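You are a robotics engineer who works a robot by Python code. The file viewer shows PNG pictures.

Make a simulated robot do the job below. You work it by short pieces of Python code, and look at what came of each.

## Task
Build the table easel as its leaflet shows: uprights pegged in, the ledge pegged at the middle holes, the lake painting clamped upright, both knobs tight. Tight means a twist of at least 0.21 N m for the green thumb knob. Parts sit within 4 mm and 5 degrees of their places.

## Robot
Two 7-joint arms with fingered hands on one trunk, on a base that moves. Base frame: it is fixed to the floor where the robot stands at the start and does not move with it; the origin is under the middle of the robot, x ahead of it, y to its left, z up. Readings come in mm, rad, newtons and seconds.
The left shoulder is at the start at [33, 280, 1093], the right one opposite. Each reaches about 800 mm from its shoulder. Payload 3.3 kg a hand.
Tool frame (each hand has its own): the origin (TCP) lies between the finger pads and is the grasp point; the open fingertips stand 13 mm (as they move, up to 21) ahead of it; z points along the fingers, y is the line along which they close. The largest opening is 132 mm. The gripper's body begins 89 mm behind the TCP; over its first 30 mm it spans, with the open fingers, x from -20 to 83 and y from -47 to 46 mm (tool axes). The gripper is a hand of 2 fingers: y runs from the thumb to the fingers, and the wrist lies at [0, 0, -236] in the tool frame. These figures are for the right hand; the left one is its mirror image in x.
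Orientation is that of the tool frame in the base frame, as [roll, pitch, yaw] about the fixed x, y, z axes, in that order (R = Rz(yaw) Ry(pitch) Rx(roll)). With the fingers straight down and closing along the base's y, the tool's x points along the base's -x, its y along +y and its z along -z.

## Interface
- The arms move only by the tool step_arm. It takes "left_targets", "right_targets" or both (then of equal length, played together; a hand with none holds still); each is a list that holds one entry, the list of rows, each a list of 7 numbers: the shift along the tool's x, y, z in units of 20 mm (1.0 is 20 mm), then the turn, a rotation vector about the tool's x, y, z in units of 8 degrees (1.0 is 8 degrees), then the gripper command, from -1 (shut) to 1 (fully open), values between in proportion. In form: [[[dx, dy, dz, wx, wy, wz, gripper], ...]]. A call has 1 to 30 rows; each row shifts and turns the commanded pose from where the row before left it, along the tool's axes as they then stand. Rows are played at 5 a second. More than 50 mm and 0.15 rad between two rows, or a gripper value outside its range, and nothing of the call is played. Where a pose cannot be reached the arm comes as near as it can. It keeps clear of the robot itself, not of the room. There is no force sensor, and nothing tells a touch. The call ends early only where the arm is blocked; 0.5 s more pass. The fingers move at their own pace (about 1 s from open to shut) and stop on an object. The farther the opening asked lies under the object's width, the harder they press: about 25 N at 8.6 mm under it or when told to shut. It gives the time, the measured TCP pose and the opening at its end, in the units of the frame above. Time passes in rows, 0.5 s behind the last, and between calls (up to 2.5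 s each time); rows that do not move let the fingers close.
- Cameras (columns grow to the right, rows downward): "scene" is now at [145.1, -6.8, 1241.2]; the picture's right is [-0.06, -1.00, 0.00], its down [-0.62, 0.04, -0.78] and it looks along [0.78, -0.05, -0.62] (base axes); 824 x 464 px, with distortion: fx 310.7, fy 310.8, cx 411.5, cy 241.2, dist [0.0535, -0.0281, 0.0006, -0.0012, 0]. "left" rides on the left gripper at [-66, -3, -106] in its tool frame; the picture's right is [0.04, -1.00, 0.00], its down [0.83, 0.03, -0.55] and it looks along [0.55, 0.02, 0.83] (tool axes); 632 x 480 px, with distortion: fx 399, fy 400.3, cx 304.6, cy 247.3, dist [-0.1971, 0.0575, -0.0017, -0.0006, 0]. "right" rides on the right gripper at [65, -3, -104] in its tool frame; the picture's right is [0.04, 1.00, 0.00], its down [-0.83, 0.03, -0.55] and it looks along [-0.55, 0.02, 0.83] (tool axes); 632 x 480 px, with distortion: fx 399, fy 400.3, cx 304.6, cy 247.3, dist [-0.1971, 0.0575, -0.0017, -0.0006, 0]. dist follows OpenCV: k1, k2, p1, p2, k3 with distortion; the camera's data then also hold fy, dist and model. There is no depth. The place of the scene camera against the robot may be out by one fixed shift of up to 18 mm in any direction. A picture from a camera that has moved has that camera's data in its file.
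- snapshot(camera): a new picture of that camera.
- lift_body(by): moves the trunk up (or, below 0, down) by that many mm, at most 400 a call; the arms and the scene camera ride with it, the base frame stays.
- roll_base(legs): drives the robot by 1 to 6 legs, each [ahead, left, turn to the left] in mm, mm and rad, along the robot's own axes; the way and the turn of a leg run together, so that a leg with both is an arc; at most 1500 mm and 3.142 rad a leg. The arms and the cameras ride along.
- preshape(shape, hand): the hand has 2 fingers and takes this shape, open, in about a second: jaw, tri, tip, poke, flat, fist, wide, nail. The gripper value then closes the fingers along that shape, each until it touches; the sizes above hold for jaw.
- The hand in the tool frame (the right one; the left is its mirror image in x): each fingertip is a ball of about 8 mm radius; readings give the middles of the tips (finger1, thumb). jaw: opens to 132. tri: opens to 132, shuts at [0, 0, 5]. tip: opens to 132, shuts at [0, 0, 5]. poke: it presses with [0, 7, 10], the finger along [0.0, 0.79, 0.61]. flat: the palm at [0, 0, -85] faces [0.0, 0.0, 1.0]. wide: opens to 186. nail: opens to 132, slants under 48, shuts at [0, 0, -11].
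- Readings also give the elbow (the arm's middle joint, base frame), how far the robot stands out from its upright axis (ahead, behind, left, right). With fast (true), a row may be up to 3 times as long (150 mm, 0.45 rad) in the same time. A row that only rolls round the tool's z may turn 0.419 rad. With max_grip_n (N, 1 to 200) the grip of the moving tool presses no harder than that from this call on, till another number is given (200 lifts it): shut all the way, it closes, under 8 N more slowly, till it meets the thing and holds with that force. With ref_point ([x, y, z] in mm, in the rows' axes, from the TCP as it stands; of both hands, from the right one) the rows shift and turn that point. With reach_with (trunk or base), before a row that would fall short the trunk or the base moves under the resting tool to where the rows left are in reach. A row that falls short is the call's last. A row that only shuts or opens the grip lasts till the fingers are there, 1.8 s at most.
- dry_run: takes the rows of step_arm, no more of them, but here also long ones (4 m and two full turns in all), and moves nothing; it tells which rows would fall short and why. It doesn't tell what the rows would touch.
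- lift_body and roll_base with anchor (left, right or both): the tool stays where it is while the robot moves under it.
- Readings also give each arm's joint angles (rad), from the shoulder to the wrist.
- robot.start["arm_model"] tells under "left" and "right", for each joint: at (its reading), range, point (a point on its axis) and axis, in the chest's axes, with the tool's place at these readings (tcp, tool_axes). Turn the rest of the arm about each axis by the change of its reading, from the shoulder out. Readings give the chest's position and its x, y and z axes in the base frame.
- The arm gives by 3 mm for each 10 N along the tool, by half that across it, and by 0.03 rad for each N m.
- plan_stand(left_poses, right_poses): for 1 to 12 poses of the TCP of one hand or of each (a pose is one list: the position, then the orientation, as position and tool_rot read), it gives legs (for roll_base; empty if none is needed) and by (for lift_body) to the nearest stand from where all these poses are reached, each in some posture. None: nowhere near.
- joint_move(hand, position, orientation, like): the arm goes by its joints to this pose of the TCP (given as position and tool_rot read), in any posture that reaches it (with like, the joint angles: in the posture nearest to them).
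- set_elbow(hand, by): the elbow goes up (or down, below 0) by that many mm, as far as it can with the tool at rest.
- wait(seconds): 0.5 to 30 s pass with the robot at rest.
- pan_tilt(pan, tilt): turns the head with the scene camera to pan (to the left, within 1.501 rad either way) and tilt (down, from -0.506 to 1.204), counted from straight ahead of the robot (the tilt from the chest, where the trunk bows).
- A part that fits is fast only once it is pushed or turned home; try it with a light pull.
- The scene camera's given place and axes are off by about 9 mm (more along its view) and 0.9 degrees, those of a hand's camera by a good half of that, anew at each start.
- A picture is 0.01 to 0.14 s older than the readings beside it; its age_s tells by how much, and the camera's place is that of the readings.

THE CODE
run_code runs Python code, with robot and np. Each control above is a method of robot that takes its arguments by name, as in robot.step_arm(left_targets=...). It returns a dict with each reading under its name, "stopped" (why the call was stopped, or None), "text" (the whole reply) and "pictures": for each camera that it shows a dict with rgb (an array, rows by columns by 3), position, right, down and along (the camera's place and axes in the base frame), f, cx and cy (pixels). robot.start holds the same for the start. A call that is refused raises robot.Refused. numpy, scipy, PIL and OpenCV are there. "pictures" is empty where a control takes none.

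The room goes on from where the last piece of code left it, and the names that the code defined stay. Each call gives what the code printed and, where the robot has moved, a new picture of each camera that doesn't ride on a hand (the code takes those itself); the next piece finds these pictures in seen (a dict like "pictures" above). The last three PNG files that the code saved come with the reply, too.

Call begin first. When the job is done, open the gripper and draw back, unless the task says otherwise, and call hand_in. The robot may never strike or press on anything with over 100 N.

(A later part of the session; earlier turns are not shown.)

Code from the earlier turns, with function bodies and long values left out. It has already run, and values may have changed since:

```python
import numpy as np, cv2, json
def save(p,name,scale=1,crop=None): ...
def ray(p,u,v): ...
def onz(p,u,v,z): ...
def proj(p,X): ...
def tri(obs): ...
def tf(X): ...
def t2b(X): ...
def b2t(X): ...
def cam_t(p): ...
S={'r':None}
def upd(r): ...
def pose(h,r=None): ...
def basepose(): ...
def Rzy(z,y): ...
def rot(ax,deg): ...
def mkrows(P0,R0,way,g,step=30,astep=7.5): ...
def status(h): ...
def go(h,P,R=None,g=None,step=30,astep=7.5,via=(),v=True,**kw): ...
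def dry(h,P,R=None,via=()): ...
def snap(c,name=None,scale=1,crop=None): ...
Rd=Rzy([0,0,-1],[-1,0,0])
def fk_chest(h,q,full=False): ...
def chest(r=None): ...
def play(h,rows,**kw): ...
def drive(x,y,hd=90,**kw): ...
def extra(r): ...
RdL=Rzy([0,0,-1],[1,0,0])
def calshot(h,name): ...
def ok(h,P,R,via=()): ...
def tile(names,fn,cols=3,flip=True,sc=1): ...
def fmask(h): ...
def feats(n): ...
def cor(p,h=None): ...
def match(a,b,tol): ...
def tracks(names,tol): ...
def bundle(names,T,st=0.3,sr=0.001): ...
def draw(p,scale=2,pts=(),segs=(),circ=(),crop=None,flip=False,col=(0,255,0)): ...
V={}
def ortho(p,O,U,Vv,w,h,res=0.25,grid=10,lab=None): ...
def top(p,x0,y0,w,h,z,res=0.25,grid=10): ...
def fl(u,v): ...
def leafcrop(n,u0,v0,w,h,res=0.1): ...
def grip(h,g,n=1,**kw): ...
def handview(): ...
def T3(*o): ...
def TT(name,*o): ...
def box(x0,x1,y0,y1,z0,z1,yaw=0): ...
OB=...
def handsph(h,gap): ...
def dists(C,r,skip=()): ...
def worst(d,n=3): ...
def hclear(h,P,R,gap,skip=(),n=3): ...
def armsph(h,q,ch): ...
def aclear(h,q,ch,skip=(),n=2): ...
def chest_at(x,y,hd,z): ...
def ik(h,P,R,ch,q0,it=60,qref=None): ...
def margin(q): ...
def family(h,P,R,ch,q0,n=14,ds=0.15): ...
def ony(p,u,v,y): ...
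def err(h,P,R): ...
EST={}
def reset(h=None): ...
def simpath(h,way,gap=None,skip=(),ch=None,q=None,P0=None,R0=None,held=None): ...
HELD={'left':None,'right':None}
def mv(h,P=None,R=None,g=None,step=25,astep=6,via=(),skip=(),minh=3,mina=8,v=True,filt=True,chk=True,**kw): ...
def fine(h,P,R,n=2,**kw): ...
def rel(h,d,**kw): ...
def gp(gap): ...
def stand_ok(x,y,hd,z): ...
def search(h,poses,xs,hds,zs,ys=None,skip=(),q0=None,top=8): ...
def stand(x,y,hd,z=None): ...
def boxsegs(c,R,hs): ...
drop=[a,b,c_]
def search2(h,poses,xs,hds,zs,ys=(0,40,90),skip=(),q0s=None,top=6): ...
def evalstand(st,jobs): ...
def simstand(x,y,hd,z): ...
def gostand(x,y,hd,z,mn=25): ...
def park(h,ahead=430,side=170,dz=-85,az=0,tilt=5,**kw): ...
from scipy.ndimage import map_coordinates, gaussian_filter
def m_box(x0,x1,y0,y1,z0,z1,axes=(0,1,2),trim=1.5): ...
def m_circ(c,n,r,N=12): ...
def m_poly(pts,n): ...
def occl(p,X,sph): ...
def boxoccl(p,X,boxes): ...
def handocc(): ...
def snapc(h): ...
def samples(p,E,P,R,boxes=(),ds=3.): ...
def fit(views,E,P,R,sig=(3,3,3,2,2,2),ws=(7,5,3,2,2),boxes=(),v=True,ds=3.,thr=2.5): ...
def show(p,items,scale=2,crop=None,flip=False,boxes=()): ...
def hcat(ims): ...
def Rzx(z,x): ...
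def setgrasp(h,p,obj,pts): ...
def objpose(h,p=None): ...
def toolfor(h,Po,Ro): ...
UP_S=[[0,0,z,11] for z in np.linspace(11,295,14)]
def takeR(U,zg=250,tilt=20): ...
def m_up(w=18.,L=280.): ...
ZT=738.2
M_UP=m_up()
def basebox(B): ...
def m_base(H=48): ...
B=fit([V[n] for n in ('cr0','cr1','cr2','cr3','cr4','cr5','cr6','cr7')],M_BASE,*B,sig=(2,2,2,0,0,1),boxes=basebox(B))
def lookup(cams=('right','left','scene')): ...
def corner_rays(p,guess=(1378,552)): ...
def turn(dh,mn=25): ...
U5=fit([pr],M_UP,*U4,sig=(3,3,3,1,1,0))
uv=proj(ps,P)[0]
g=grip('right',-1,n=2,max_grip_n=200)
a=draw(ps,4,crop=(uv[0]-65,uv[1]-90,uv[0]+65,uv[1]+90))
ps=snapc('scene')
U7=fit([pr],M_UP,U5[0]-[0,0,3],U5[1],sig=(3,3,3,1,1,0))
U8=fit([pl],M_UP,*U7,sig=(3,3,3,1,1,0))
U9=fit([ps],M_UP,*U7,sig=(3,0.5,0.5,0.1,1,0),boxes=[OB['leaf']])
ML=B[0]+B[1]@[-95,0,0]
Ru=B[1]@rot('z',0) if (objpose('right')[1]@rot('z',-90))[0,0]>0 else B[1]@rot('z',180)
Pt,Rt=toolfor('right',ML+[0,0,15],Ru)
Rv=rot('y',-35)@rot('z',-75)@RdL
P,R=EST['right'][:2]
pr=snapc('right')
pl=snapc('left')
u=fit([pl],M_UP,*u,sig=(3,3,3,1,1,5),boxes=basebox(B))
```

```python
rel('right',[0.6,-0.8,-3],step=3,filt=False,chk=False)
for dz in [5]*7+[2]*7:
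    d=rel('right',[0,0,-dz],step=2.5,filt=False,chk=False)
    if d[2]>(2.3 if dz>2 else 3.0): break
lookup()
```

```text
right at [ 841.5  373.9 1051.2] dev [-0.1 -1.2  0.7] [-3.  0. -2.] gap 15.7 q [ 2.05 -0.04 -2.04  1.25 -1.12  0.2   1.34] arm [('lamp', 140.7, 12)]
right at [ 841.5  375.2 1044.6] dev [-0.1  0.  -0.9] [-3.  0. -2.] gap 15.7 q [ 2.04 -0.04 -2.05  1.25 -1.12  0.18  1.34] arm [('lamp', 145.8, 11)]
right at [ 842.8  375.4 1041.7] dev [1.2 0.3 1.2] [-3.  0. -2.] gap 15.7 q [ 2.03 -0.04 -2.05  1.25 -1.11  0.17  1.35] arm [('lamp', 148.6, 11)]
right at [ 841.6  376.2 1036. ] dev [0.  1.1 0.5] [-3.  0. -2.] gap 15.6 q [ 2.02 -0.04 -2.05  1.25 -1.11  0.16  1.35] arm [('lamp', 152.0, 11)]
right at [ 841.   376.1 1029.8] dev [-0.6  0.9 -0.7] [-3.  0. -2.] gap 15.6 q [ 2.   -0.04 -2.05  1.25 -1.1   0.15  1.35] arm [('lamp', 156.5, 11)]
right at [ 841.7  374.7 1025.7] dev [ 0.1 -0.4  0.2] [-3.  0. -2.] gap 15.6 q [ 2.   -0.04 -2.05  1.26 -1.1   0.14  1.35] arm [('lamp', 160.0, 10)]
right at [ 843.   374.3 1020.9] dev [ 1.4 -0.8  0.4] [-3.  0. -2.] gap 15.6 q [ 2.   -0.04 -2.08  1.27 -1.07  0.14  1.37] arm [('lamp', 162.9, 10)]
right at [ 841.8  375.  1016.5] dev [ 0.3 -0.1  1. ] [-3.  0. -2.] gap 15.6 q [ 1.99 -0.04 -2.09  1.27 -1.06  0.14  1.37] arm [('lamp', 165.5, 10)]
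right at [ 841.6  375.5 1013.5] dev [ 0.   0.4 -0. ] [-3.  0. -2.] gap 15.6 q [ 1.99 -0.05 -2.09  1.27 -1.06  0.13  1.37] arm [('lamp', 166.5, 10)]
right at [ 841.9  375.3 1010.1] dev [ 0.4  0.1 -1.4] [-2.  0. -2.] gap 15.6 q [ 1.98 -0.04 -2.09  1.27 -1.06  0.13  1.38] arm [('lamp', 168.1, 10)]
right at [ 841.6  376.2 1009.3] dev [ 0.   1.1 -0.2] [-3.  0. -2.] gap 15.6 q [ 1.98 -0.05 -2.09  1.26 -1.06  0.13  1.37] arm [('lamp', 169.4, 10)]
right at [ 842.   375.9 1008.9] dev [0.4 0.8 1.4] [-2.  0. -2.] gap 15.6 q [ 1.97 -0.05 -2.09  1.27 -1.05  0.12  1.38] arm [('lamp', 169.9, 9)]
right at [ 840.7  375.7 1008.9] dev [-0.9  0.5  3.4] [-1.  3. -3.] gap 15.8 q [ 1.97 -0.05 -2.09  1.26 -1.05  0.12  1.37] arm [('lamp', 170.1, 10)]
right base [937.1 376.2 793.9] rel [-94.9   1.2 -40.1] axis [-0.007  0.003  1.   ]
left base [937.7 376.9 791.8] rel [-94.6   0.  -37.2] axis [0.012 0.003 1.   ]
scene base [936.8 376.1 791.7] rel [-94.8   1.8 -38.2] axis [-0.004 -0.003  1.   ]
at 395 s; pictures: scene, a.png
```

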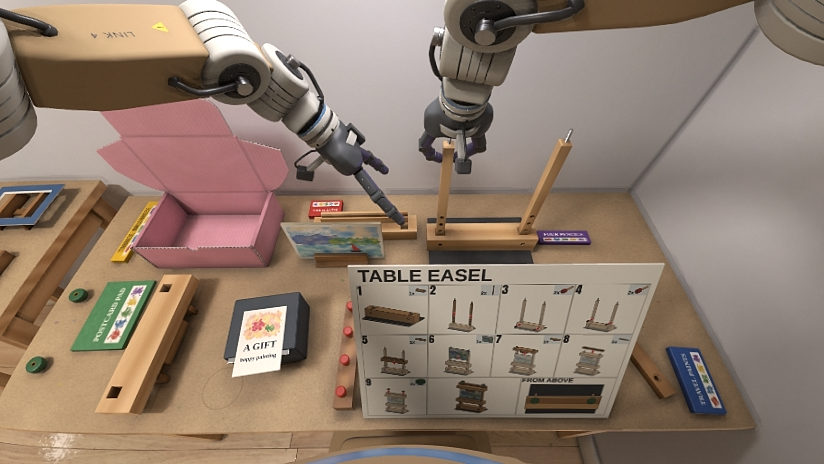

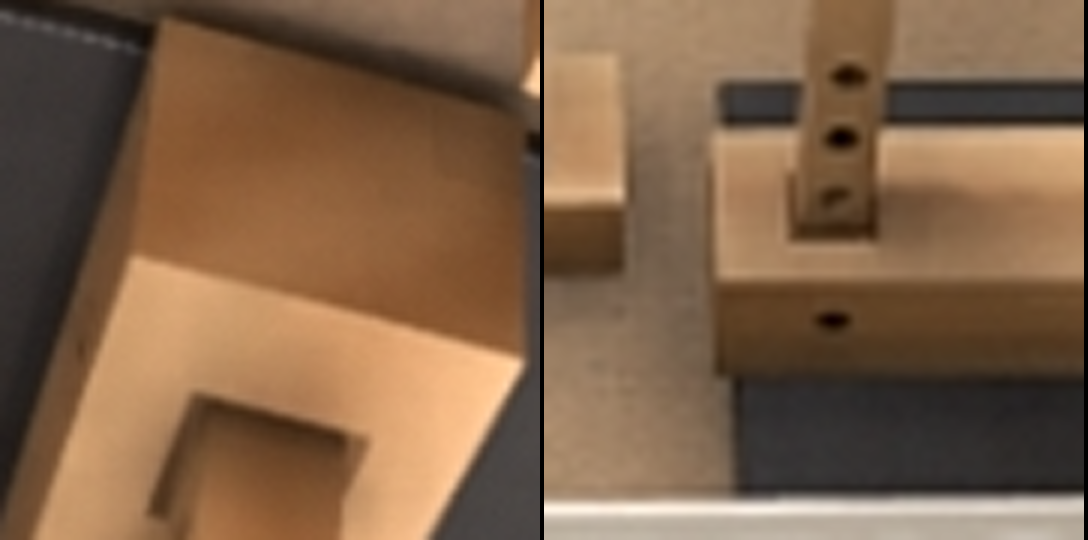

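```python
rel('right',[0,0,3],step=3,filt=False,chk=False)
grip('right',gp(50)); HELD['right']=None
rel('right',[0,-40,90],step=15)
OB['upL']=box(833,852,368,387,791,1058)
mv('right',[900,280,1140],rot('x',10)@Rd)
# peg size from the close pictures
save(hcat([ortho(V['leaf6'],[635,47,760],[1,0,0],[0,0,1],40,50,0.07,2,lab=(635,760)),ortho(V['cl7'],[656,177,760],[0,1,0],[0,0,1],40,50,0.07,2,lab=(177,760)),top(drop[0],636,177,40,40,800,0.07,2)]),'a.png')
def Rins(h,th,ph,cam='near'):
    R=rot('y',ph)@rot('x',th)@(Rd if h=='right' else RdL)
    return R if cam=='near' else R@rot('z',180)
for h,x in (('right',1032),('right',842),('left',842),('left',1032)):
  for ph in ((0,25) if h=='right' else (0,-25)):
    R=Rins(h,10,ph); P1=np.array([x,298,773.])-5*R[:,2]; P2=P1+[0,35,0]
    print('==',h,x,ph,hclear(h,P1,R,14),hclear(h,P2,R,30))
    search2(h,[(P1,R),(P2,R)],range(600,1000,90),[90,110,130] if h=='right' else [50,70,90],[1150,1250,1350],ys=(0,),q0s=[[1.2,.3,-2.0,1.2,-.8,0,1.2]],top=2)
```

```text
right at [ 841.4  375.1 1009.2] dev [-0.1  0.   0.7] [ 0.  1. -2.] gap 15.8 q [ 1.97 -0.05 -2.09  1.26 -1.06  0.12  1.37] arm [('lamp', 170.5, 9)]
right at [ 841.4  336.2 1100.3] dev [-0.2  1.1  1.8] [ 0.  1. -2.] gap 50.6 q [ 2.2   0.01 -1.96  1.44 -1.2   0.24  1.45] arm [('lamp', 119.9, 12)]
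right at [ 902.3  279.4 1139.7] dev [ 2.3 -0.6 -0.3] [-3. -1. -3.] gap 50.6 q [ 2.38  0.14 -2.06  1.51 -1.22  0.63  1.33] arm [('lamp', 91.4, 13)]
== right 1032 0 [('foot', 25.3, 0), ('table', 25.7, 0), ('gusR', 28.2, 30)] [('upR', 9.1, 24), ('base', 10.7, 0), ('foot', 20.7, 0)]
25.0 (600, -160, 90, 1150) 0.41 25.0 [ 1.75  0.89 -2.14  1.44 -0.97  0.05  0.58] [ 1.72  0.76 -2.16  1.22 -0.95  0.16  0.53]
25.0 (600, -190, 110, 1250) 0.37 25.0 [ 1.43  1.3  -2.19  1.47 -0.65 -0.06  0.54] [ 1.42  1.19 -2.19  1.3  -0.65  0.04  0.54]
== right 1032 25 [('table', 19.4, 9), ('foot', 20.0, 9), ('gusR', 44.3, 30)] [('base', 10.7, 0), ('foot', 11.0, 9), ('table', 16.0, 9)]
45.5 (870, -203, 130, 1250) 0.48 45.5 [ 1.08  1.49 -2.08  1.88 -0.13 -0.16  0.87] [ 1.13  1.45 -2.06  1.75 -0.19 -0.06  0.89]
45.5 (870, -203, 130, 1350) 0.46 45.5 [ 0.79  1.16 -2.11  1.47  0.17 -0.07  0.94] [ 0.81  1.13 -2.08  1.34  0.12  0.04  0.97]
== right 842 0 [('foot', 25.3, 0), ('table', 25.7, 0), ('base', 45.7, 0)] [('base', 10.7, 0), ('upL', 11.1, 24), ('foot', 20.7, 0)]
27.0 (690, -160, 90, 1250) 0.42 27.0 [ 1.41  0.12 -2.08  1.15 -0.93 -0.11  1.09] [ 1.39  0.02 -2.13  0.88 -0.91  0.04  0.98]
27.0 (690, -190, 110, 1350) 0.43 27.0 [ 1.16  0.46 -2.12  1.17 -0.68 -0.24  1.12] [ 1.15  0.39 -2.13  0.95 -0.67 -0.1   1.05]
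== right 842 25 [('table', 19.4, 9), ('foot', 20.0, 9), ('base', 45.7, 0)] [('base', 10.7, 0), ('foot', 11.0, 9), ('table', 16.0, 9)]
40.9 (780, -190, 110, 1150) 0.66 40.9 [ 1.51  0.86 -1.86  1.86 -0.76 -0.22  1.27] [ 1.52  0.82 -1.86  1.69 -0.75 -0.11  1.2 ]
40.9 (870, -190, 110, 1250) 0.66 40.9 [ 1.26  0.46 -1.91  1.39 -0.56 -0.22  1.2 ] [ 1.27  0.41 -1.91  1.2  -0.56 -0.09  1.15]
== left 842 0 [('foot', 25.3, 0), ('table', 25.7, 0), ('base', 45.7, 0)] [('base', 10.7, 0), ('upL', 11.1, 24), ('foot', 20.7, 0)]
27.0 (690, -203, 50, 1150) 0.16 27.0 [ 1.59  0.22 -1.86  1.22 -1.31 -0.09  1.71] [ 1.6   0.21 -1.91  1.04 -1.26 -0.02  1.56]
27.0 (870, -190, 70, 1250) 0.44 27.0 [ 1.38  0.22 -2.    1.22 -1.03 -0.21  1.39] [ 1.38  0.17 -2.04  1.01 -0.99 -0.09  1.27]
== left 842 -25 [('table', 19.4, 9), ('foot', 20.0, 9), ('gusL', 23.5, 29)] [('base', 10.7, 0), ('foot', 11.0, 9), ('table', 16.0, 9)]
38.5 (600, -203, 50, 1150) 0.58 38.5 [ 1.48  0.37 -1.76  1.36 -0.89 -0.29  1.65] [ 1.48  0.37 -1.78  1.21 -0.85 -0.19  1.54]
38.5 (600, -203, 50, 1250) 0.53 38.5 [ 1.24  0.25 -1.84  1.02 -0.64 -0.24  1.45] [ 1.24  0.21 -1.86  0.83 -0.62 -0.1   1.37]
== left 1032 0 [('foot', 25.3, 0), ('table', 25.7, 0), ('gusR', 28.2, 29)] [('upR', 9.1, 24), ('base', 10.7, 0), ('foot', 20.7, 0)]
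25.0 (870, -203, 50, 1150) 0.16 25.0 [ 1.59  0.18 -1.87  1.15 -1.3  -0.08  1.68] [ 1.59  0.16 -1.92  0.97 -1.26  0.    1.54]
25.0 (870, -203, 50, 1250) 0.13 25.0 [ 1.34  0.04 -1.98  0.77 -1.09 -0.06  1.51] [ 1.31 -0.06 -2.08  0.43 -1.05  0.13  1.35]
== left 1032 -25 [('table', 19.4, 9), ('foot', 20.0, 9), ('gusR', 35.5, 30)] [('base', 10.7, 0), ('foot', 11.0, 9), ('table', 16.0, 9)]
40.7 (780, -203, 50, 1250) 0.44 40.7 [ 1.24  0.21 -1.84  0.96 -0.64 -0.21  1.44] [ 1.24  0.16 -1.86  0.74 -0.62 -0.06  1.36]
40.7 (960, -190, 70, 1150) 0.63 40.7 [ 1.49  0.42 -1.8   1.55 -0.83 -0.24  1.44] [ 1.5   0.39 -1.81  1.38 -0.81 -0.13  1.34]
at 400 s; pictures: scene, a.png
```

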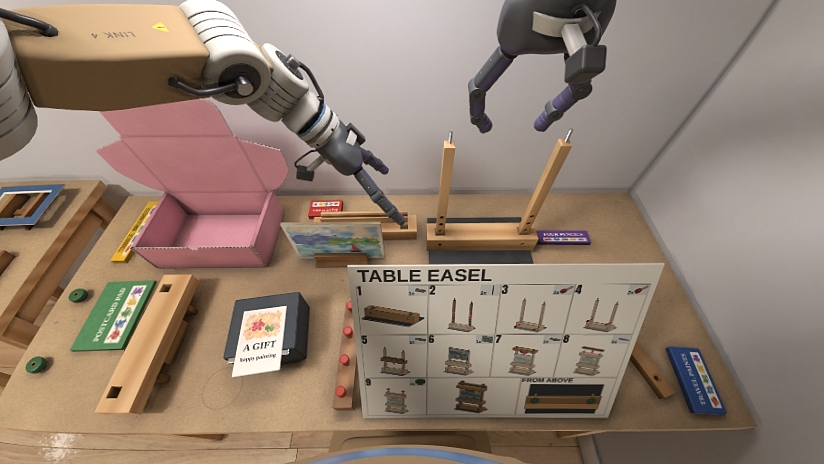

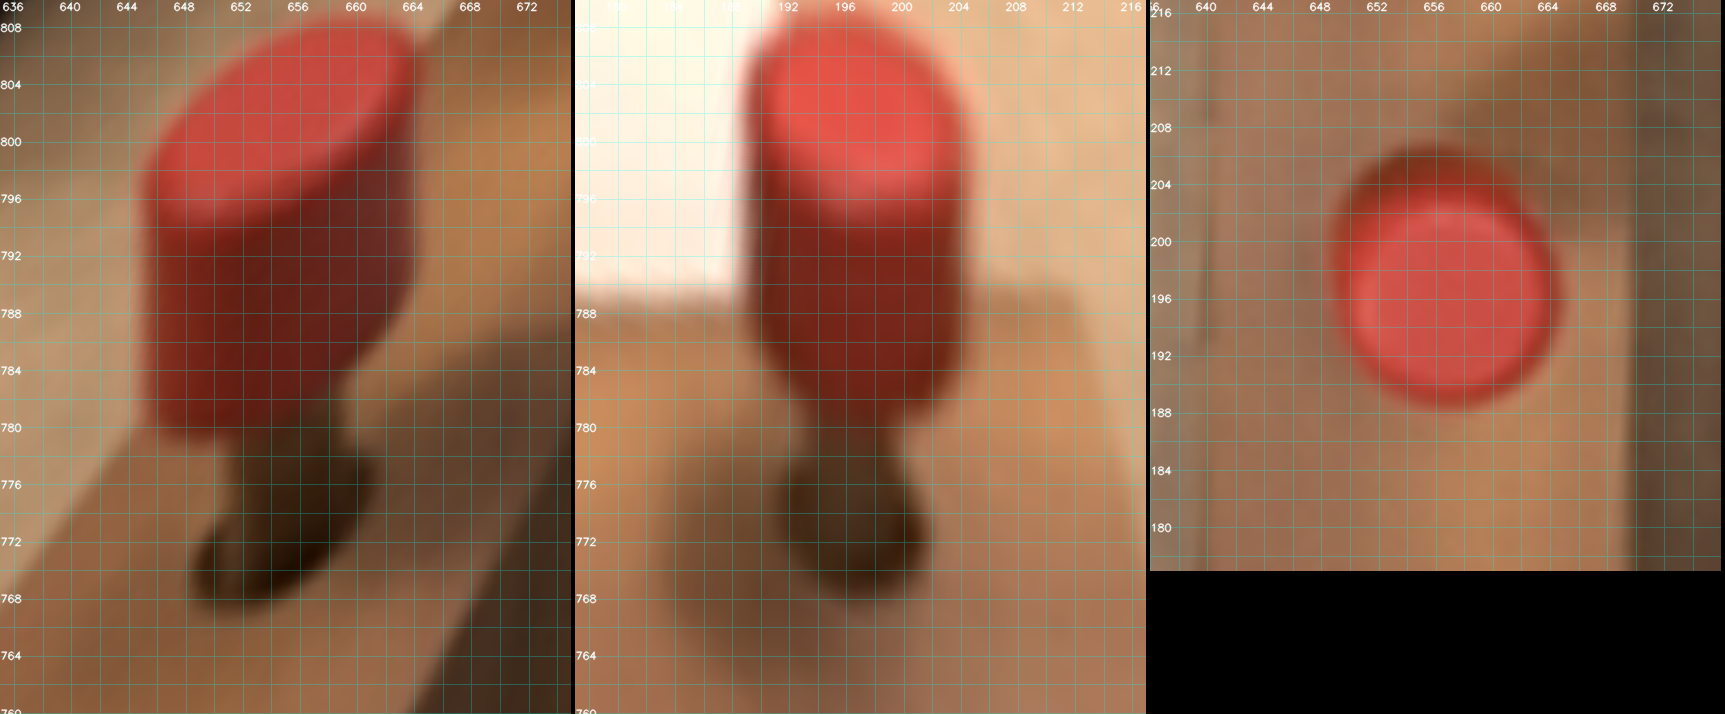

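```python
OB['holder']=box(641,673,22,217,ZT,773.5)
for i,y in enumerate((197,147,97,47)): OB[f'peg{i+1}']=box(648.5,663.5,y-7.5,y+7.5,775,802)
for i,y in enumerate((197,147,97,47)):
    for t in (40,50,55,60):
        R=rot('y',-t)@rot('z',90)@RdL; P=np.array([656,y,794.])-5*R[:,2]
        print(i+1,t,hclear('left',P,R,26,skip=[f'peg{k+1}' for k in range(i+1)],n=4))
Rk=rot('y',-48)@rot('z',90)@RdL
for st in ((900,-190,70,1200),(850,-190,70,1250),(900,-180,80,1200),(800,-203,55,1200),(850,-203,55,1200),(930,-200,60,1220)):
    Ri=Rins('left',12,-25)
    evalstand(st,[('left',[652,197,798],Rk,[1.2,.5,-1.8,1.5,0,0,2.4]),('left',[652,97,798],Rk,[1.2,.5,-1.8,1.5,0,0,2.4]),('left',[800,262,757],rot('y',-10)@rot('z',90)@RdL,[1.2,.3,-2,1.2,-.8,0,2.6]),('left',[840,300,778],Ri,[1.2,.3,-2,1.2,-.8,0,1.2]),('left',[1030,340,778],Ri,[1.2,.3,-2,1.2,-.8,0,1.2])])
```

```text
1 40 [('peg2', 3.0, 12), ('holder', 12.2, 9), ('gift', 30.4, 24), ('peg3', 43.9, 15)]
1 50 [('peg2', 3.1, 12), ('holder', 12.2, 9), ('gift', 12.4, 24), ('peg3', 44.0, 15)]
1 55 [('gift', 2.8, 24), ('peg2', 3.3, 12), ('holder', 12.2, 9), ('peg3', 44.1, 15)]
1 60 [('gift', -7.1, 24), ('peg2', 3.6, 12), ('holder', 12.2, 9), ('peg3', 44.3, 14)]
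2 40 [('peg3', 3.0, 12), ('holder', 12.2, 0), ('gift', 30.4, 24), ('leaf', 42.3, 29)]
2 50 [('peg3', 3.1, 12), ('holder', 12.2, 0), ('gift', 12.4, 24), ('peg4', 44.0, 15)]
2 55 [('gift', 2.8, 24), ('peg3', 3.3, 12), ('holder', 12.2, 0), ('peg4', 44.1, 15)]
2 60 [('gift', -7.1, 24), ('peg3', 3.6, 12), ('holder', 12.2, 0), ('peg4', 44.3, 14)]
3 40 [('peg4', 3.0, 12), ('holder', 12.2, 0), ('gift', 30.4, 24), ('leaf', 30.4, 10)]
3 50 [('peg4', 3.1, 12), ('holder', 12.2, 0), ('gift', 12.4, 24), ('leaf', 30.7, 9)]
3 55 [('gift', 2.8, 24), ('peg4', 3.3, 12), ('holder', 12.2, 0), ('leaf', 30.7, 9)]
3 60 [('gift', -7.1, 24), ('peg4', 3.6, 12), ('holder', 12.2, 0), ('leaf', 30.7, 9)]
4 40 [('holder', 12.2, 0), ('leaf', 24.8, 9), ('gift', 34.3, 7), ('table', 46.7, 0)]
4 50 [('holder', 12.2, 0), ('gift', 20.9, 8), ('leaf', 24.8, 9), ('table', 46.7, 0)]
4 55 [('holder', 12.2, 0), ('gift', 14.1, 8), ('leaf', 24.8, 9), ('table', 46.7, 0)]
4 60 [('gift', 7.3, 8), ('holder', 12.2, 0), ('leaf', 24.8, 9), ('table', 46.7, 0)]
(900, -190, 70, 1200) True
   left [652 197 798] e 0.0 m 0.53 [('gift', 88.2, 14)] [ 1.19  1.5  -2.03  1.76 -0.26  0.54  2.2 ]
   left [652  97 798] e 0.0 m 0.45 [('gift', 88.2, 14)] [ 1.03  1.66 -2.11  2.04 -0.12  0.38  2.06]
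   left [800 262 757] e 0.0 m 0.16 [('leaf', 44.4, 14)] [ 1.41  0.67 -1.91  1.62 -0.96 -0.11  2.84]
   left [840 300 778] e 0.0 m 0.66 [('leaf', 33.5, 13)] [ 1.37  0.8  -1.91  1.74 -0.61 -0.28  1.18]
   left [1030  340  778] e 0.0 m 0.51 [('upL', 48.4, 12)] [ 1.37  0.11 -1.87  0.96 -0.7  -0.07  1.26]
(850, -190, 70, 1250) True
   left [652 197 798] e 0.0 m 0.52 [('gift', 88.2, 14)] [ 1.04  1.28 -2.05  1.67 -0.06  0.43  2.28]
   left [652  97 798] e 0.0 m 0.43 [('gift', 88.2, 14)] [ 0.89  1.39 -2.14  1.95  0.1   0.23  2.13]
   left [800 262 757] e 0.0 m 0.2 [('leaf', 44.4, 14)] [ 1.29  0.45 -1.92  1.35 -0.88 -0.1   2.8 ]
   left [840 300 778] e 0.0 m 0.64 [('leaf', 33.3, 13)] [ 1.25  0.58 -1.92  1.49 -0.52 -0.28  1.16]
   left [1030  340  778] e 11.5 m -0.03 [('leaf', 19.0, 10)] [ 1.21 -0.31 -2.57  0.27 -0.32  0.44  1.7 ]
(900, -180, 80, 1200) True
   left [652 197 798] e 0.0 m 0.53 [('gift', 88.2, 14)] [ 1.3   1.25 -2.03  1.65 -0.36  0.56  2.22]
   left [652  97 798] e 0.0 m 0.48 [('gift', 88.2, 14)] [ 1.2   1.47 -2.09  1.98 -0.3   0.37  2.11]
   left [800 262 757] e 0.0 m 0.26 [('leaf', 44.4, 14)] [ 1.43  0.4  -1.91  1.4  -0.98 -0.02  2.74]
   left [840 300 778] e 0.0 m 0.67 [('leaf', 30.3, 13)] [ 1.39  0.54 -1.9   1.54 -0.64 -0.18  1.13]
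   left [1030  340  778] e 0.0 m 0.1 [('leaf', 26.4, 10)] [ 1.32 -0.3  -1.99  0.4  -0.7   0.23  1.12]
(800, -203, 55, 1200) True
   left [652 197 798] e 0.0 m 0.49 [('gift', 88.2, 14)] [ 0.97  1.63 -2.06  2.02  0.07  0.26  2.31]
   left [652  97 798] e 0.0 m 0.26 [('gift', 88.2, 14)] [ 0.71  1.61 -2.19  2.25  0.38  0.08  2.06]
   left [800 262 757] e 0.0 m 0.0 [('leaf', 44.4, 14)] [ 1.2   0.77 -1.58  1.69 -1.13 -0.29  3.  ]
   left [840 300 778] e 0.0 m 0.69 [('leaf', 33.6, 14)] [ 1.34  0.87 -1.88  1.83 -0.63 -0.45  1.4 ]
   left [1030  340  778] e 0.0 m 0.57 [('upL', 44.4, 11)] [ 1.36  0.17 -1.84  0.9  -0.72 -0.12  1.39]
(850, -203, 55, 1200) True
   left [652 197 798] e 0.0 m 0.45 [('gift', 88.2, 14)] [ 0.96  1.71 -2.11  1.94  0.09  0.42  2.26]
   left [652  97 798] e 0.0 m 0.3 [('gift', 88.2, 14)] [ 0.71  1.71 -2.27  2.16  0.4   0.27  2.04]
   left [800 262 757] e 0.0 m 0.0 [('leaf', 44.4, 14)] [ 1.34  0.92 -1.84  1.82 -0.97 -0.24  3.  ]
   left [840 300 778] e 0.0 m 0.59 [('leaf', 33.6, 14)] [ 1.33  1.03 -1.91  1.92 -0.57 -0.44  1.3 ]
   left [1030  340  778] e 0.0 m 0.73 [('upL', 33.3, 11)] [ 1.37  0.38 -1.83  1.2  -0.71 -0.22  1.42]
(930, -200, 60, 1220) True
   left [652 197 798] e 0.0 m 0.39 [('gift', 88.2, 14)] [ 0.99  1.64 -2.17  1.66  0.11  0.67  2.23]
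   left [652  97 798] e 0.0 m 0.23 [('gift', 88.2, 14)] [ 0.81  1.7  -2.33  1.9   0.34  0.52  2.07]
   left [800 262 757] e 0.0 m 0.21 [('leaf', 44.4, 14)] [ 1.34  1.   -1.95  1.78 -0.84 -0.19  2.79]
   left [840 300 778] e 0.0 m 0.61 [('leaf', 33.5, 14)] [ 1.28  1.12 -1.96  1.87 -0.45 -0.32  1.08]
   left [1030  340  778] e 0.0 m 0.7 [('upL', 34.8, 11)] [ 1.32  0.49 -1.86  1.32 -0.63 -0.23  1.32]
at 400 s; pictures: none, as the robot has not moved
```

```python
mv('left',[640,270,1130],rot('y',-10)@rot('z',-20)@RdL,via=[([680,320,1040],None)])
park('left',ahead=400,side=250,dz=-100,az=20)
park('right',ahead=440,side=90,dz=-90)
print(simstand(900,-192,70,1200))
```

```text
left at [ 637.6  269.5 1128.1] dev [-2.4 -0.5 -1.9] [ 2.  5. -6.] gap 132.0 q [ 2.25  0.2  -1.98  1.37 -1.26  0.75  0.86] arm [('lamp', 71.0, 12)]
left at [ 507.5  237.5 1146.6] dev [-0.2  0.   1.6] [-4. -1.  3.] gap 132.0 q [ 2.48  0.46 -2.15  1.74 -1.29  0.68  1.52] arm [('lamp', 99.6, 13)]
right at [ 846.1  278.  1154.7] dev [-1.4 -1.1  0.3] [ 1. -3.  4.] gap 50.6 q [ 2.37 -0.12 -2.14  1.16 -1.27  0.88  1.2 ] arm [('lamp', 72.4, 13)]
[('r:lamp', 72.2, 47), ('l:lamp', 74.2, 46), ('r:leaf', 95.2, 0), ('l:upL', 99.4, 0)]
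at 407 s; pictures: scene
```

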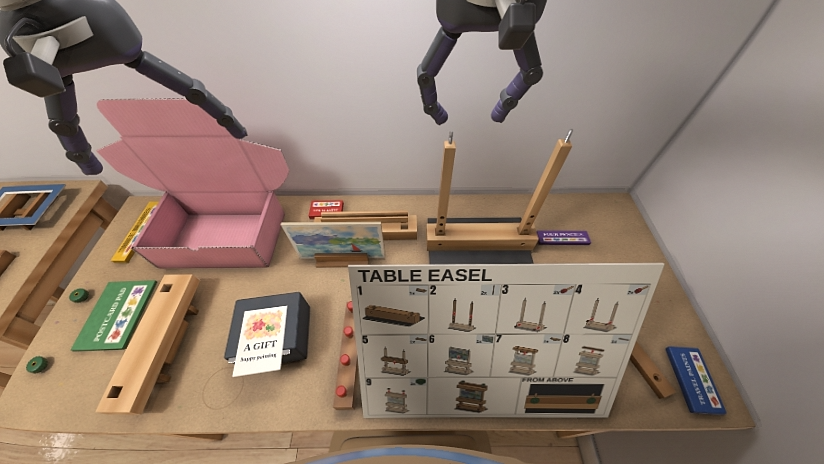

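```python
gostand(900,-192,70,1210)
def m_cyl(co,z0,z1,r,trim=1.):
    d=np.array([co[0],co[1],0.]);L=np.linalg.norm(d)
    if L<r+1: return []
    d/=L;t=np.array([-d[1],d[0],0]);c=r/L;s=np.sqrt(1-c*c);E=[]
    for sg in(-1,1):
        o=r*(c*d+sg*s*t);E.append((np.array([o+[0,0,z0+trim],o+[0,0,z1-trim]]),[d]))
    return E
PEG=dict(L=53.,r=3.1,R=7.5)
def M_PEG(co):
    E=m_cyl(co,-7,8,PEG['R'])+m_cyl(co,8,PEG['L']-1.5,PEG['r'])
    d=np.array([co[0],co[1],0.]);d/=np.linalg.norm(d)
    for z,r,sg in ((-7.6,7.1,-1),(7.6,7.1,1),(PEG['L']-.3,2.3,1)):
        for e,ns in m_circ([0,0,z],[0,0,1],r,14 if r>5 else 8):
            far=(e.mean(0)@d)<0; facing=sg*(co[2]-z)>0
            if (facing and far) or (not facing and not far): E.append((e,[co/np.linalg.norm(co)]))
    return E
_samples=samples
def samples(p,E,P,R,boxes=(),ds=3.):
    if callable(E):
        co=R.T@(p['position']-P); X,T=_samples(p,E(co),P,R,boxes,min(ds,1.5))
        if E is M_PEG and len(X):   # the head hides part of the shaft
            d=co-X; t=(8-X[:,2])/np.where(abs(d[:,2])<1e-6,1e-6,d[:,2]); hit=(X[:,2]>8.01)&(t>0)&(t<1)&(np.linalg.norm((X+t[:,None]*d)[:,:2],axis=1)<8.3)
            X,T=X[~hit],T[~hit]
        return X,T
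    return _samples(p,E,P,R,boxes,ds)
Rk=rot('y',-48)@rot('z',90)@RdL
grip('left',gp(24))
mv('left',[650,220,1090],rot('y',-20)@rot('z',70)@RdL)
C=np.array([656,197,794.])
mv('left',C+[-25,0,90],Rk)
fine('left',C+[-20,0,40]-5*Rk[:,2],Rk,n=1,step=15)
Rdown=Rzx([0,0,-1],[1,0,0])
p=snapc('left'); hb=[OB['holder']]
pg=fit([p],M_PEG,C,Rdown,sig=(2,2,1,1,1,0),boxes=hb)
save(show(p,[(M_PEG,*pg)],3,boxes=hb,crop=(120,100,500,400)),'a.png')
```

```text
[('r:lamp', 72.2, 47), ('l:lamp', 74.2, 46), ('l:upL', 104.2, 0), ('r:leaf', 105.6, 0)]
base (array([ 899.301, -196.84 ]), np.float64(69.83448269728271)) chest [ 903.717 -187.088 1212.5  ]
L [ 802.617  269.405 1111.6  ] R [1134.021  192.302 1120.4  ]
left at [ 651.9  220.1 1090.4] dev [1.9 0.1 0.4] [ 1. -0. -2.] gap 25.2 q [ 2.86  1.25 -2.33  2.08 -1.48  0.67  2.38] arm [('lamp', 136.4, 12)]
left at [632.9 199.5 882.4] dev [ 1.9  2.5 -1.6] [-1. -3.  1.] gap 25.2 q [ 2.12  1.78 -2.43  1.86 -0.88  0.56  2.09] arm [('gift', 172.6, 14)]
left at [630.7 197.  838.8] dev [-1.6  0.   1.5] [-1. -1. -1.] gap 25.2 q [ 1.9   1.64 -2.54  1.78 -0.52  0.59  2.12] arm [('gift', 129.9, 14)]
fit P [656.82 196.08 794.61] d [ 0.82 -0.92  0.61] rot [ 0.14 -0.02  0.  ] n 30 med 0.35 sd [0.35 0.11 0.89 0.83 0.92 0.  ]
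at 421 s; pictures: scene, a.png
```

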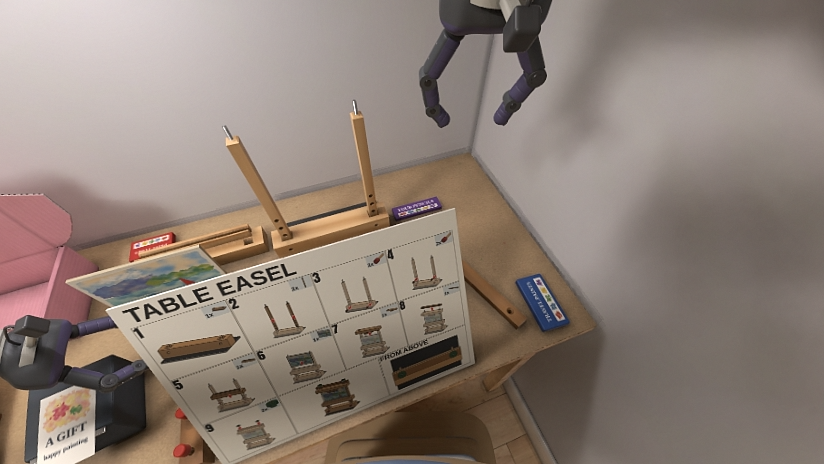

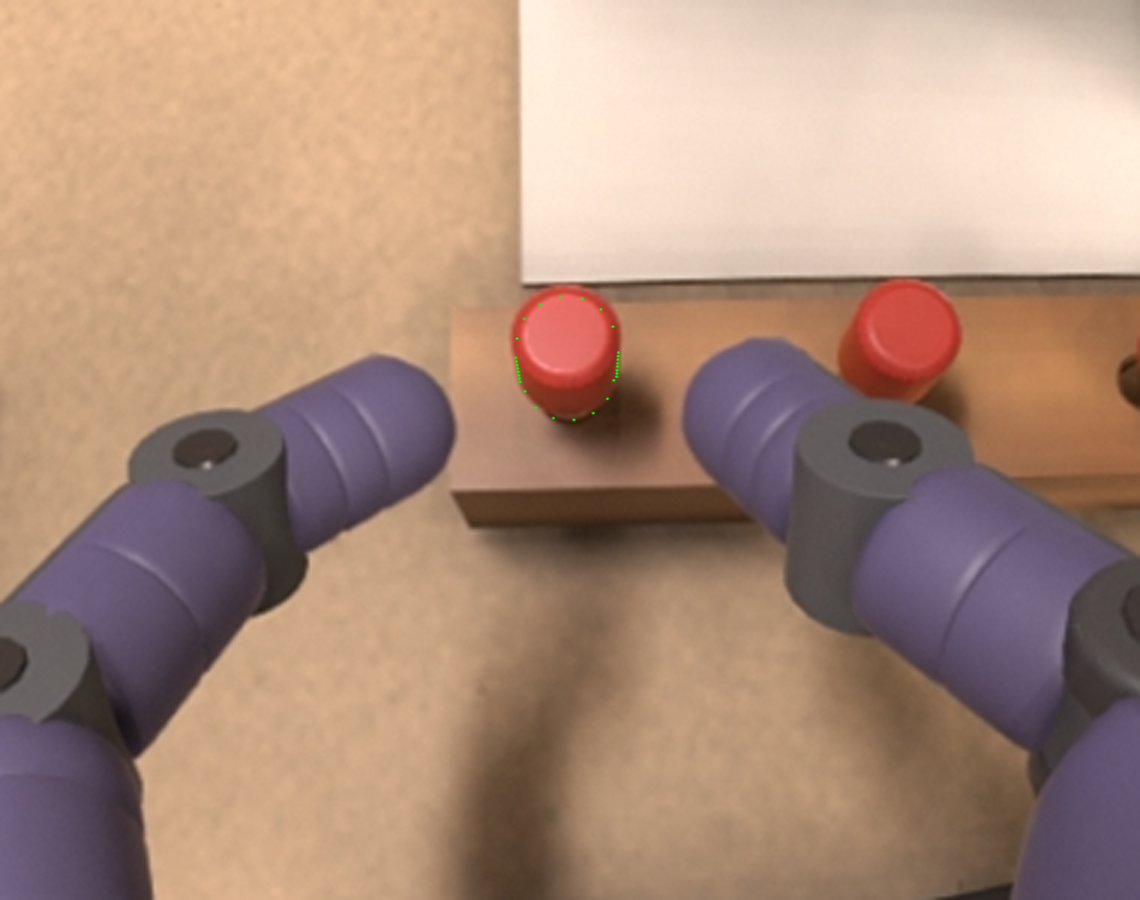

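```python
def M_PEG(co):
    Rr=PEG['R'];H=PEG['H']
    E=m_cyl(co,-H+1,H,Rr)+m_cyl(co,H,PEG['L']-1.5,PEG['r'])
    d=np.array([co[0],co[1],0.]);d/=np.linalg.norm(d)
    for z,r,sg in ((-H+.45,Rr-.4,-1),(H-.45,Rr-.4,1),(PEG['L']-.3,PEG['r']-.8,1)):
        for e,ns in m_circ([0,0,z],[0,0,1],r,14 if r>5 else 8):
            far=(e.mean(0)@d)<0; facing=sg*(co[2]-z)>0
            if (facing and far) or (not facing and not far): E.append((e,[co/np.linalg.norm(co)]))
    return E
for Rr in (7.5,7.8,8.1):
  for H in (8,9):
    PEG.update(R=Rr,H=H); print(Rr,H,end=' '); fit([p,V['cl4'],V['cl7'],V['cl3']],M_PEG,C,Rdown,sig=(2,2,2,.1,.1,0),boxes=hb,ws=(4,3,2))
PEG.update(R=8,H=8)
pg=fit([p],M_PEG,C,Rdown,sig=(2,2,.5,.3,.3,0),boxes=hb)
Ck=np.array([pg[0][0],pg[0][1],794.5])
mv('left',Ck+[-4,0,14]-5*Rk[:,2],Rk,step=8,skip=['peg1'],minh=1)
fine('left',Ck-5*Rk[:,2],Rk,n=1,step=4,skip=['peg1'],minh=0)
p=snapc('left'); pg=fit([p],M_PEG,pg[0],Rdown,sig=(2,2,.5,.3,.3,0),boxes=hb)
P,R=p['poses']['left']; print('ball - head',P+5*R[:,2]-pg[0])
save(show(p,[(M_PEG,*pg)],3,boxes=hb,crop=(120,100,500,400)),'a.png')
```

```text
7.5 8 fit P [656.1  196.15 795.24] d [ 0.1  -0.85  1.24] rot [-0.  0.  0.] n 140 med 0.34 sd [0.18 0.09 0.41 0.1  0.1  0.  ]
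7.5 9 fit P [656.03 196.14 795.6 ] d [ 0.03 -0.86  1.6 ] rot [-0.  0. -0.] n 130 med 0.33 sd [0.18 0.08 0.48 0.1  0.1  0.  ]
7.8 8 fit P [656.46 196.35 795.28] d [ 0.46 -0.65  1.28] rot [-0. -0. -0.] n 142 med 0.33 sd [0.18 0.1  0.4  0.1  0.1  0.  ]
7.8 9 fit P [656.32 196.34 794.6 ] d [ 0.32 -0.66  0.6 ] rot [0. 0. 0.] n 128 med 0.34 sd [0.18 0.1  0.47 0.1  0.1  0.  ]
8.1 8 fit P [656.71 196.53 794.56] d [ 0.71 -0.47  0.56] rot [-0.   -0.01 -0.  ] n 139 med 0.38 sd [0.2  0.1  0.42 0.1  0.1  0.  ]
8.1 9 fit P [656.75 196.57 793.16] d [ 0.75 -0.43 -0.84] rot [ 0. -0. -0.] n 122 med 0.39 sd [0.21 0.1  0.47 0.1  0.1  0.  ]
fit P [658.31 196.12 794.05] d [ 2.31 -0.88  0.05] rot [-0.01  0.04 -0.  ] n 30 med 0.31 sd [0.3  0.09 0.48 0.29 0.3  0.  ]
left at [649.6 195.4 814.2] dev [-1.  -0.7  2.4] [ 6.  2. -2.] gap 25.2 q [ 1.72  1.51 -2.58  1.78 -0.23  0.55  2.21] arm [('gift', 105.2, 14)]
left at [654.5 195.7 797.8] dev [-0.1 -0.5 -0. ] [-3.  4. -0.] gap 25.2 q [ 1.61  1.45 -2.55  1.75 -0.13  0.54  2.25] arm [('gift', 91.3, 14)]
fit P [661.33 195.92 794.03] d [ 3.02 -0.2  -0.02] rot [-0.03 -0.    0.  ] n 23 med 0.58 sd [0.22 0.13 0.47 0.3  0.3  0.  ]
ball - head [-3.144 -0.262  0.412]
at 424 s; pictures: scene, a.png
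```

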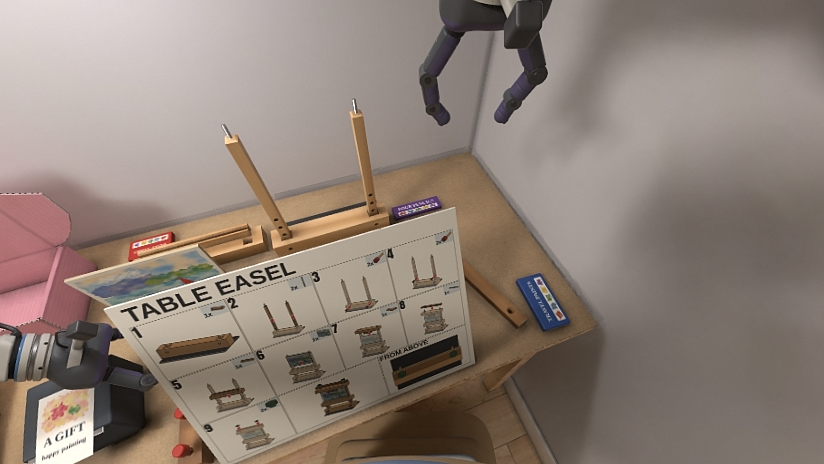

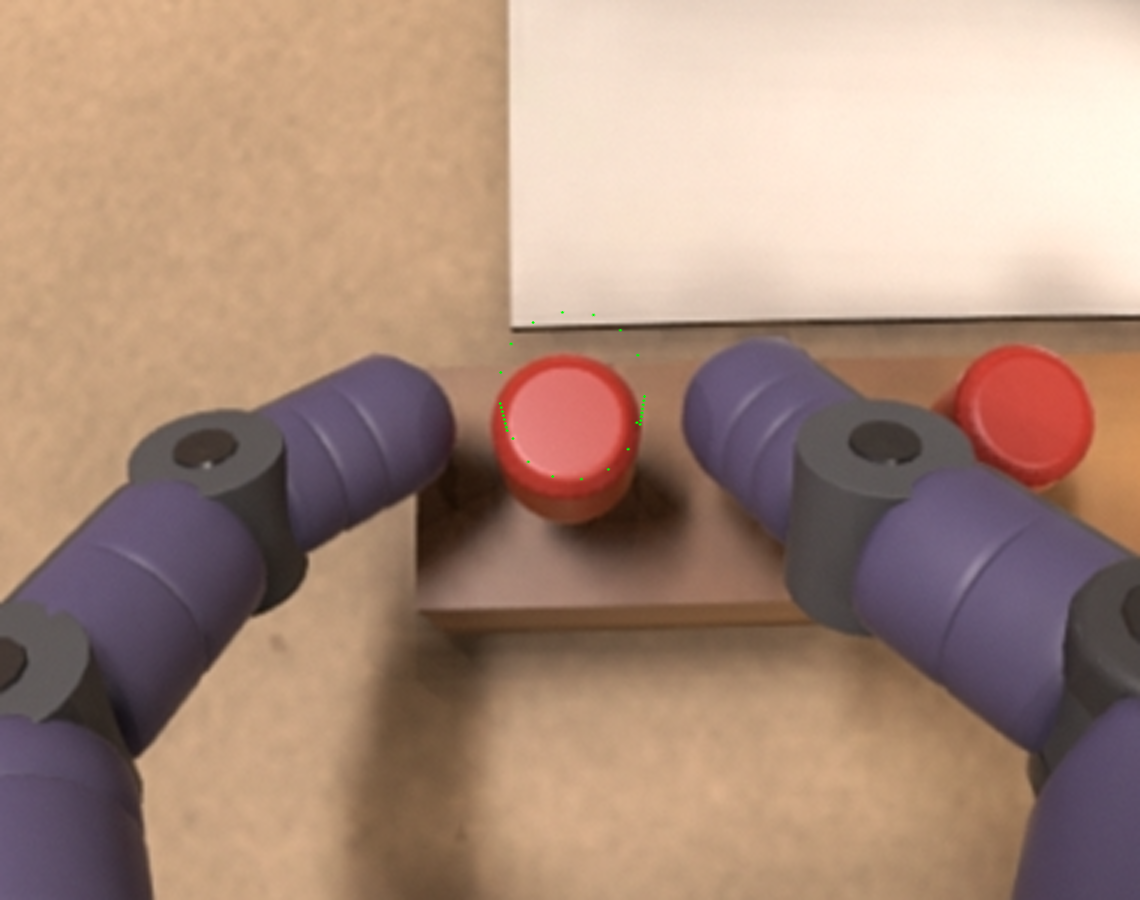

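```python
def redv(p):
    q=dict(p); a=gaussian_filter(p['rgb'].astype(float),(0.5,0.5,0)); Rr,Gg,Bb=a[...,0],a[...,1],a[...,2]
    v=(Rr-2.0*Gg+1.0*Bb)-2*np.maximum(Bb-Gg-5,0); v=np.clip(v,10,110); q['sm']=np.repeat(gaussian_filter(v,0.5)[...,None],3,2); return q
def M_HEAD(co): return [e for e in M_PEG(co) if e[0][:,2].max()<PEG['H']+0.1]
for Rr in (7.5,7.75,8.0):
  for H in (8,9):
    PEG.update(R=Rr,H=H); print(Rr,H,end=' '); pg=fit([redv(x) for x in (p,V['cl4'],V['cl7'],V['cl3'],drop[0])],M_HEAD,C,Rdown,sig=(2,2,2,.1,.1,0),ws=(6,4,3,2))
PEG.update(R=7.6,H=8)
pg=fit([redv(p)],M_HEAD,C,Rdown,sig=(2,2,.7,.3,.3,0),ws=(10,6,4,2))
P,R=p['poses']['left']; d=P+5*R[:,2]-pg[0]; print('ball - head',d)
rel('left',[-d[0],-d[1],0],filt=False,chk=False)
p=snapc('left'); pg=fit([redv(p)],M_HEAD,pg[0],Rdown,sig=(2,2,.7,.3,.3,0),ws=(10,6,4,2)); P,R=p['poses']['left']; print('ball - head',P+5*R[:,2]-pg[0])
save(show(p,[(M_HEAD,*pg)],3,crop=(120,100,500,400)),'a.png')
```

```text
7.5 8 fit P [656.59 196.6  795.06] d [ 0.59 -0.4   1.06] rot [0. 0. 0.] n 143 med 0.3 sd [0.11 0.09 0.31 0.1  0.1  0.  ]
7.5 9 fit P [656.53 196.7  794.77] d [ 0.53 -0.3   0.77] rot [ 0.01 -0.01 -0.  ] n 167 med 0.34 sd [0.11 0.08 0.36 0.1  0.1  0.  ]
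7.75 8 fit P [656.54 196.72 794.81] d [ 0.54 -0.28  0.81] rot [ 0. -0.  0.] n 147 med 0.33 sd [0.11 0.07 0.3  0.1  0.1  0.  ]
7.75 9 fit P [656.53 196.73 793.93] d [ 0.53 -0.27 -0.07] rot [ 0.01 -0.   -0.  ] n 167 med 0.39 sd [0.1  0.06 0.35 0.1  0.1  0.  ]
8.0 8 fit P [656.58 196.71 794.29] d [ 0.58 -0.29  0.29] rot [-0. -0.  0.] n 146 med 0.48 sd [0.14 0.07 0.35 0.1  0.1  0.  ]
8.0 9 fit P [656.67 196.72 793.06] d [ 0.67 -0.28 -0.94] rot [-0. -0.  0.] n 163 med 0.5 sd [0.12 0.07 0.36 0.1  0.1  0.  ]
fit P [655.75 196.69 794.31] d [-0.25 -0.31  0.31] rot [-0.02  0.01  0.  ] n 30 med 0.36 sd [0.18 0.08 0.66 0.29 0.3  0.  ]
ball - head [ 2.44  -1.035  0.135]
left at [652.9 197.7 798. ] dev [0.8 0.7 0.2] [-2.  3. -0.] gap 25.2 q [ 1.61  1.45 -2.54  1.74 -0.14  0.55  2.25] arm [('gift', 91.3, 14)]
fit P [657.73 196.03 794.87] d [ 1.98 -0.67  0.56] rot [-0.02  0.04 -0.  ] n 30 med 0.48 sd [0.25 0.09 0.61 0.29 0.3  0.  ]
ball - head [-1.138  1.649 -0.226]
at 425 s; pictures: scene, a.png
```

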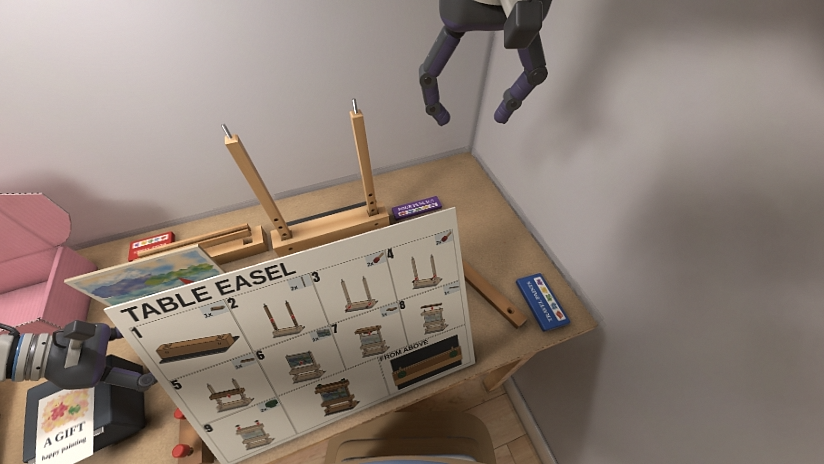

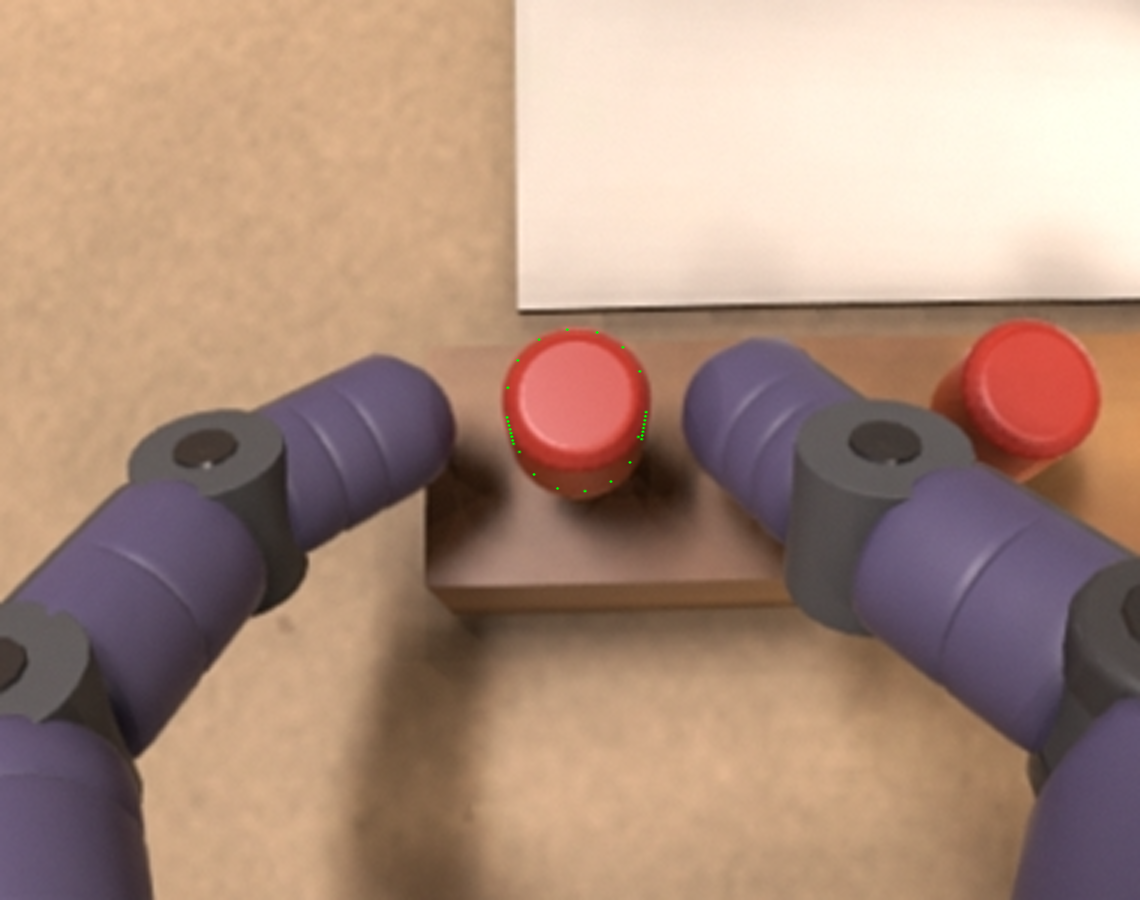

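```python
PEG.update(R=7.8,H=8.3)
rel('left',[0.4,-0.7,0],filt=False,chk=False,v=False)
g=grip('left',-1,n=2,max_grip_n=200); print(g,S['r']['left_fingertips'])
a=snapc('left')
assert 9<g<16
rel('left',[0,0,45],step=5,filt=False,chk=False)
b=snapc('left'); del OB['peg1']
rel('left',[-5,10,40],step=15)
save(hcat([draw(x,2.5,crop=(150,100,470,400)) for x in (a,b)]),'a.png')
```

```text
11.4 [[-0.2, 14.7, 5.5], [-0.5, -10.9, 4.1]]
left at [653.8 196.7 842.8] dev [ 1.3  0.3 -0. ] [-3.  4. -1.] gap 11.3 q [ 1.76  1.61 -2.41  1.86 -0.47  0.52  2.19] arm [('gift', 135.3, 14)]
left at [646.8 205.4 882.2] dev [-0.7 -0.9 -0.6] [-2.  4. -0.] gap 11.3 q [ 1.77  1.68 -2.2   1.89 -0.69  0.55  2.2 ] arm [('leaf', 172.4, 14)]
at 430 s; pictures: scene, a.png
```

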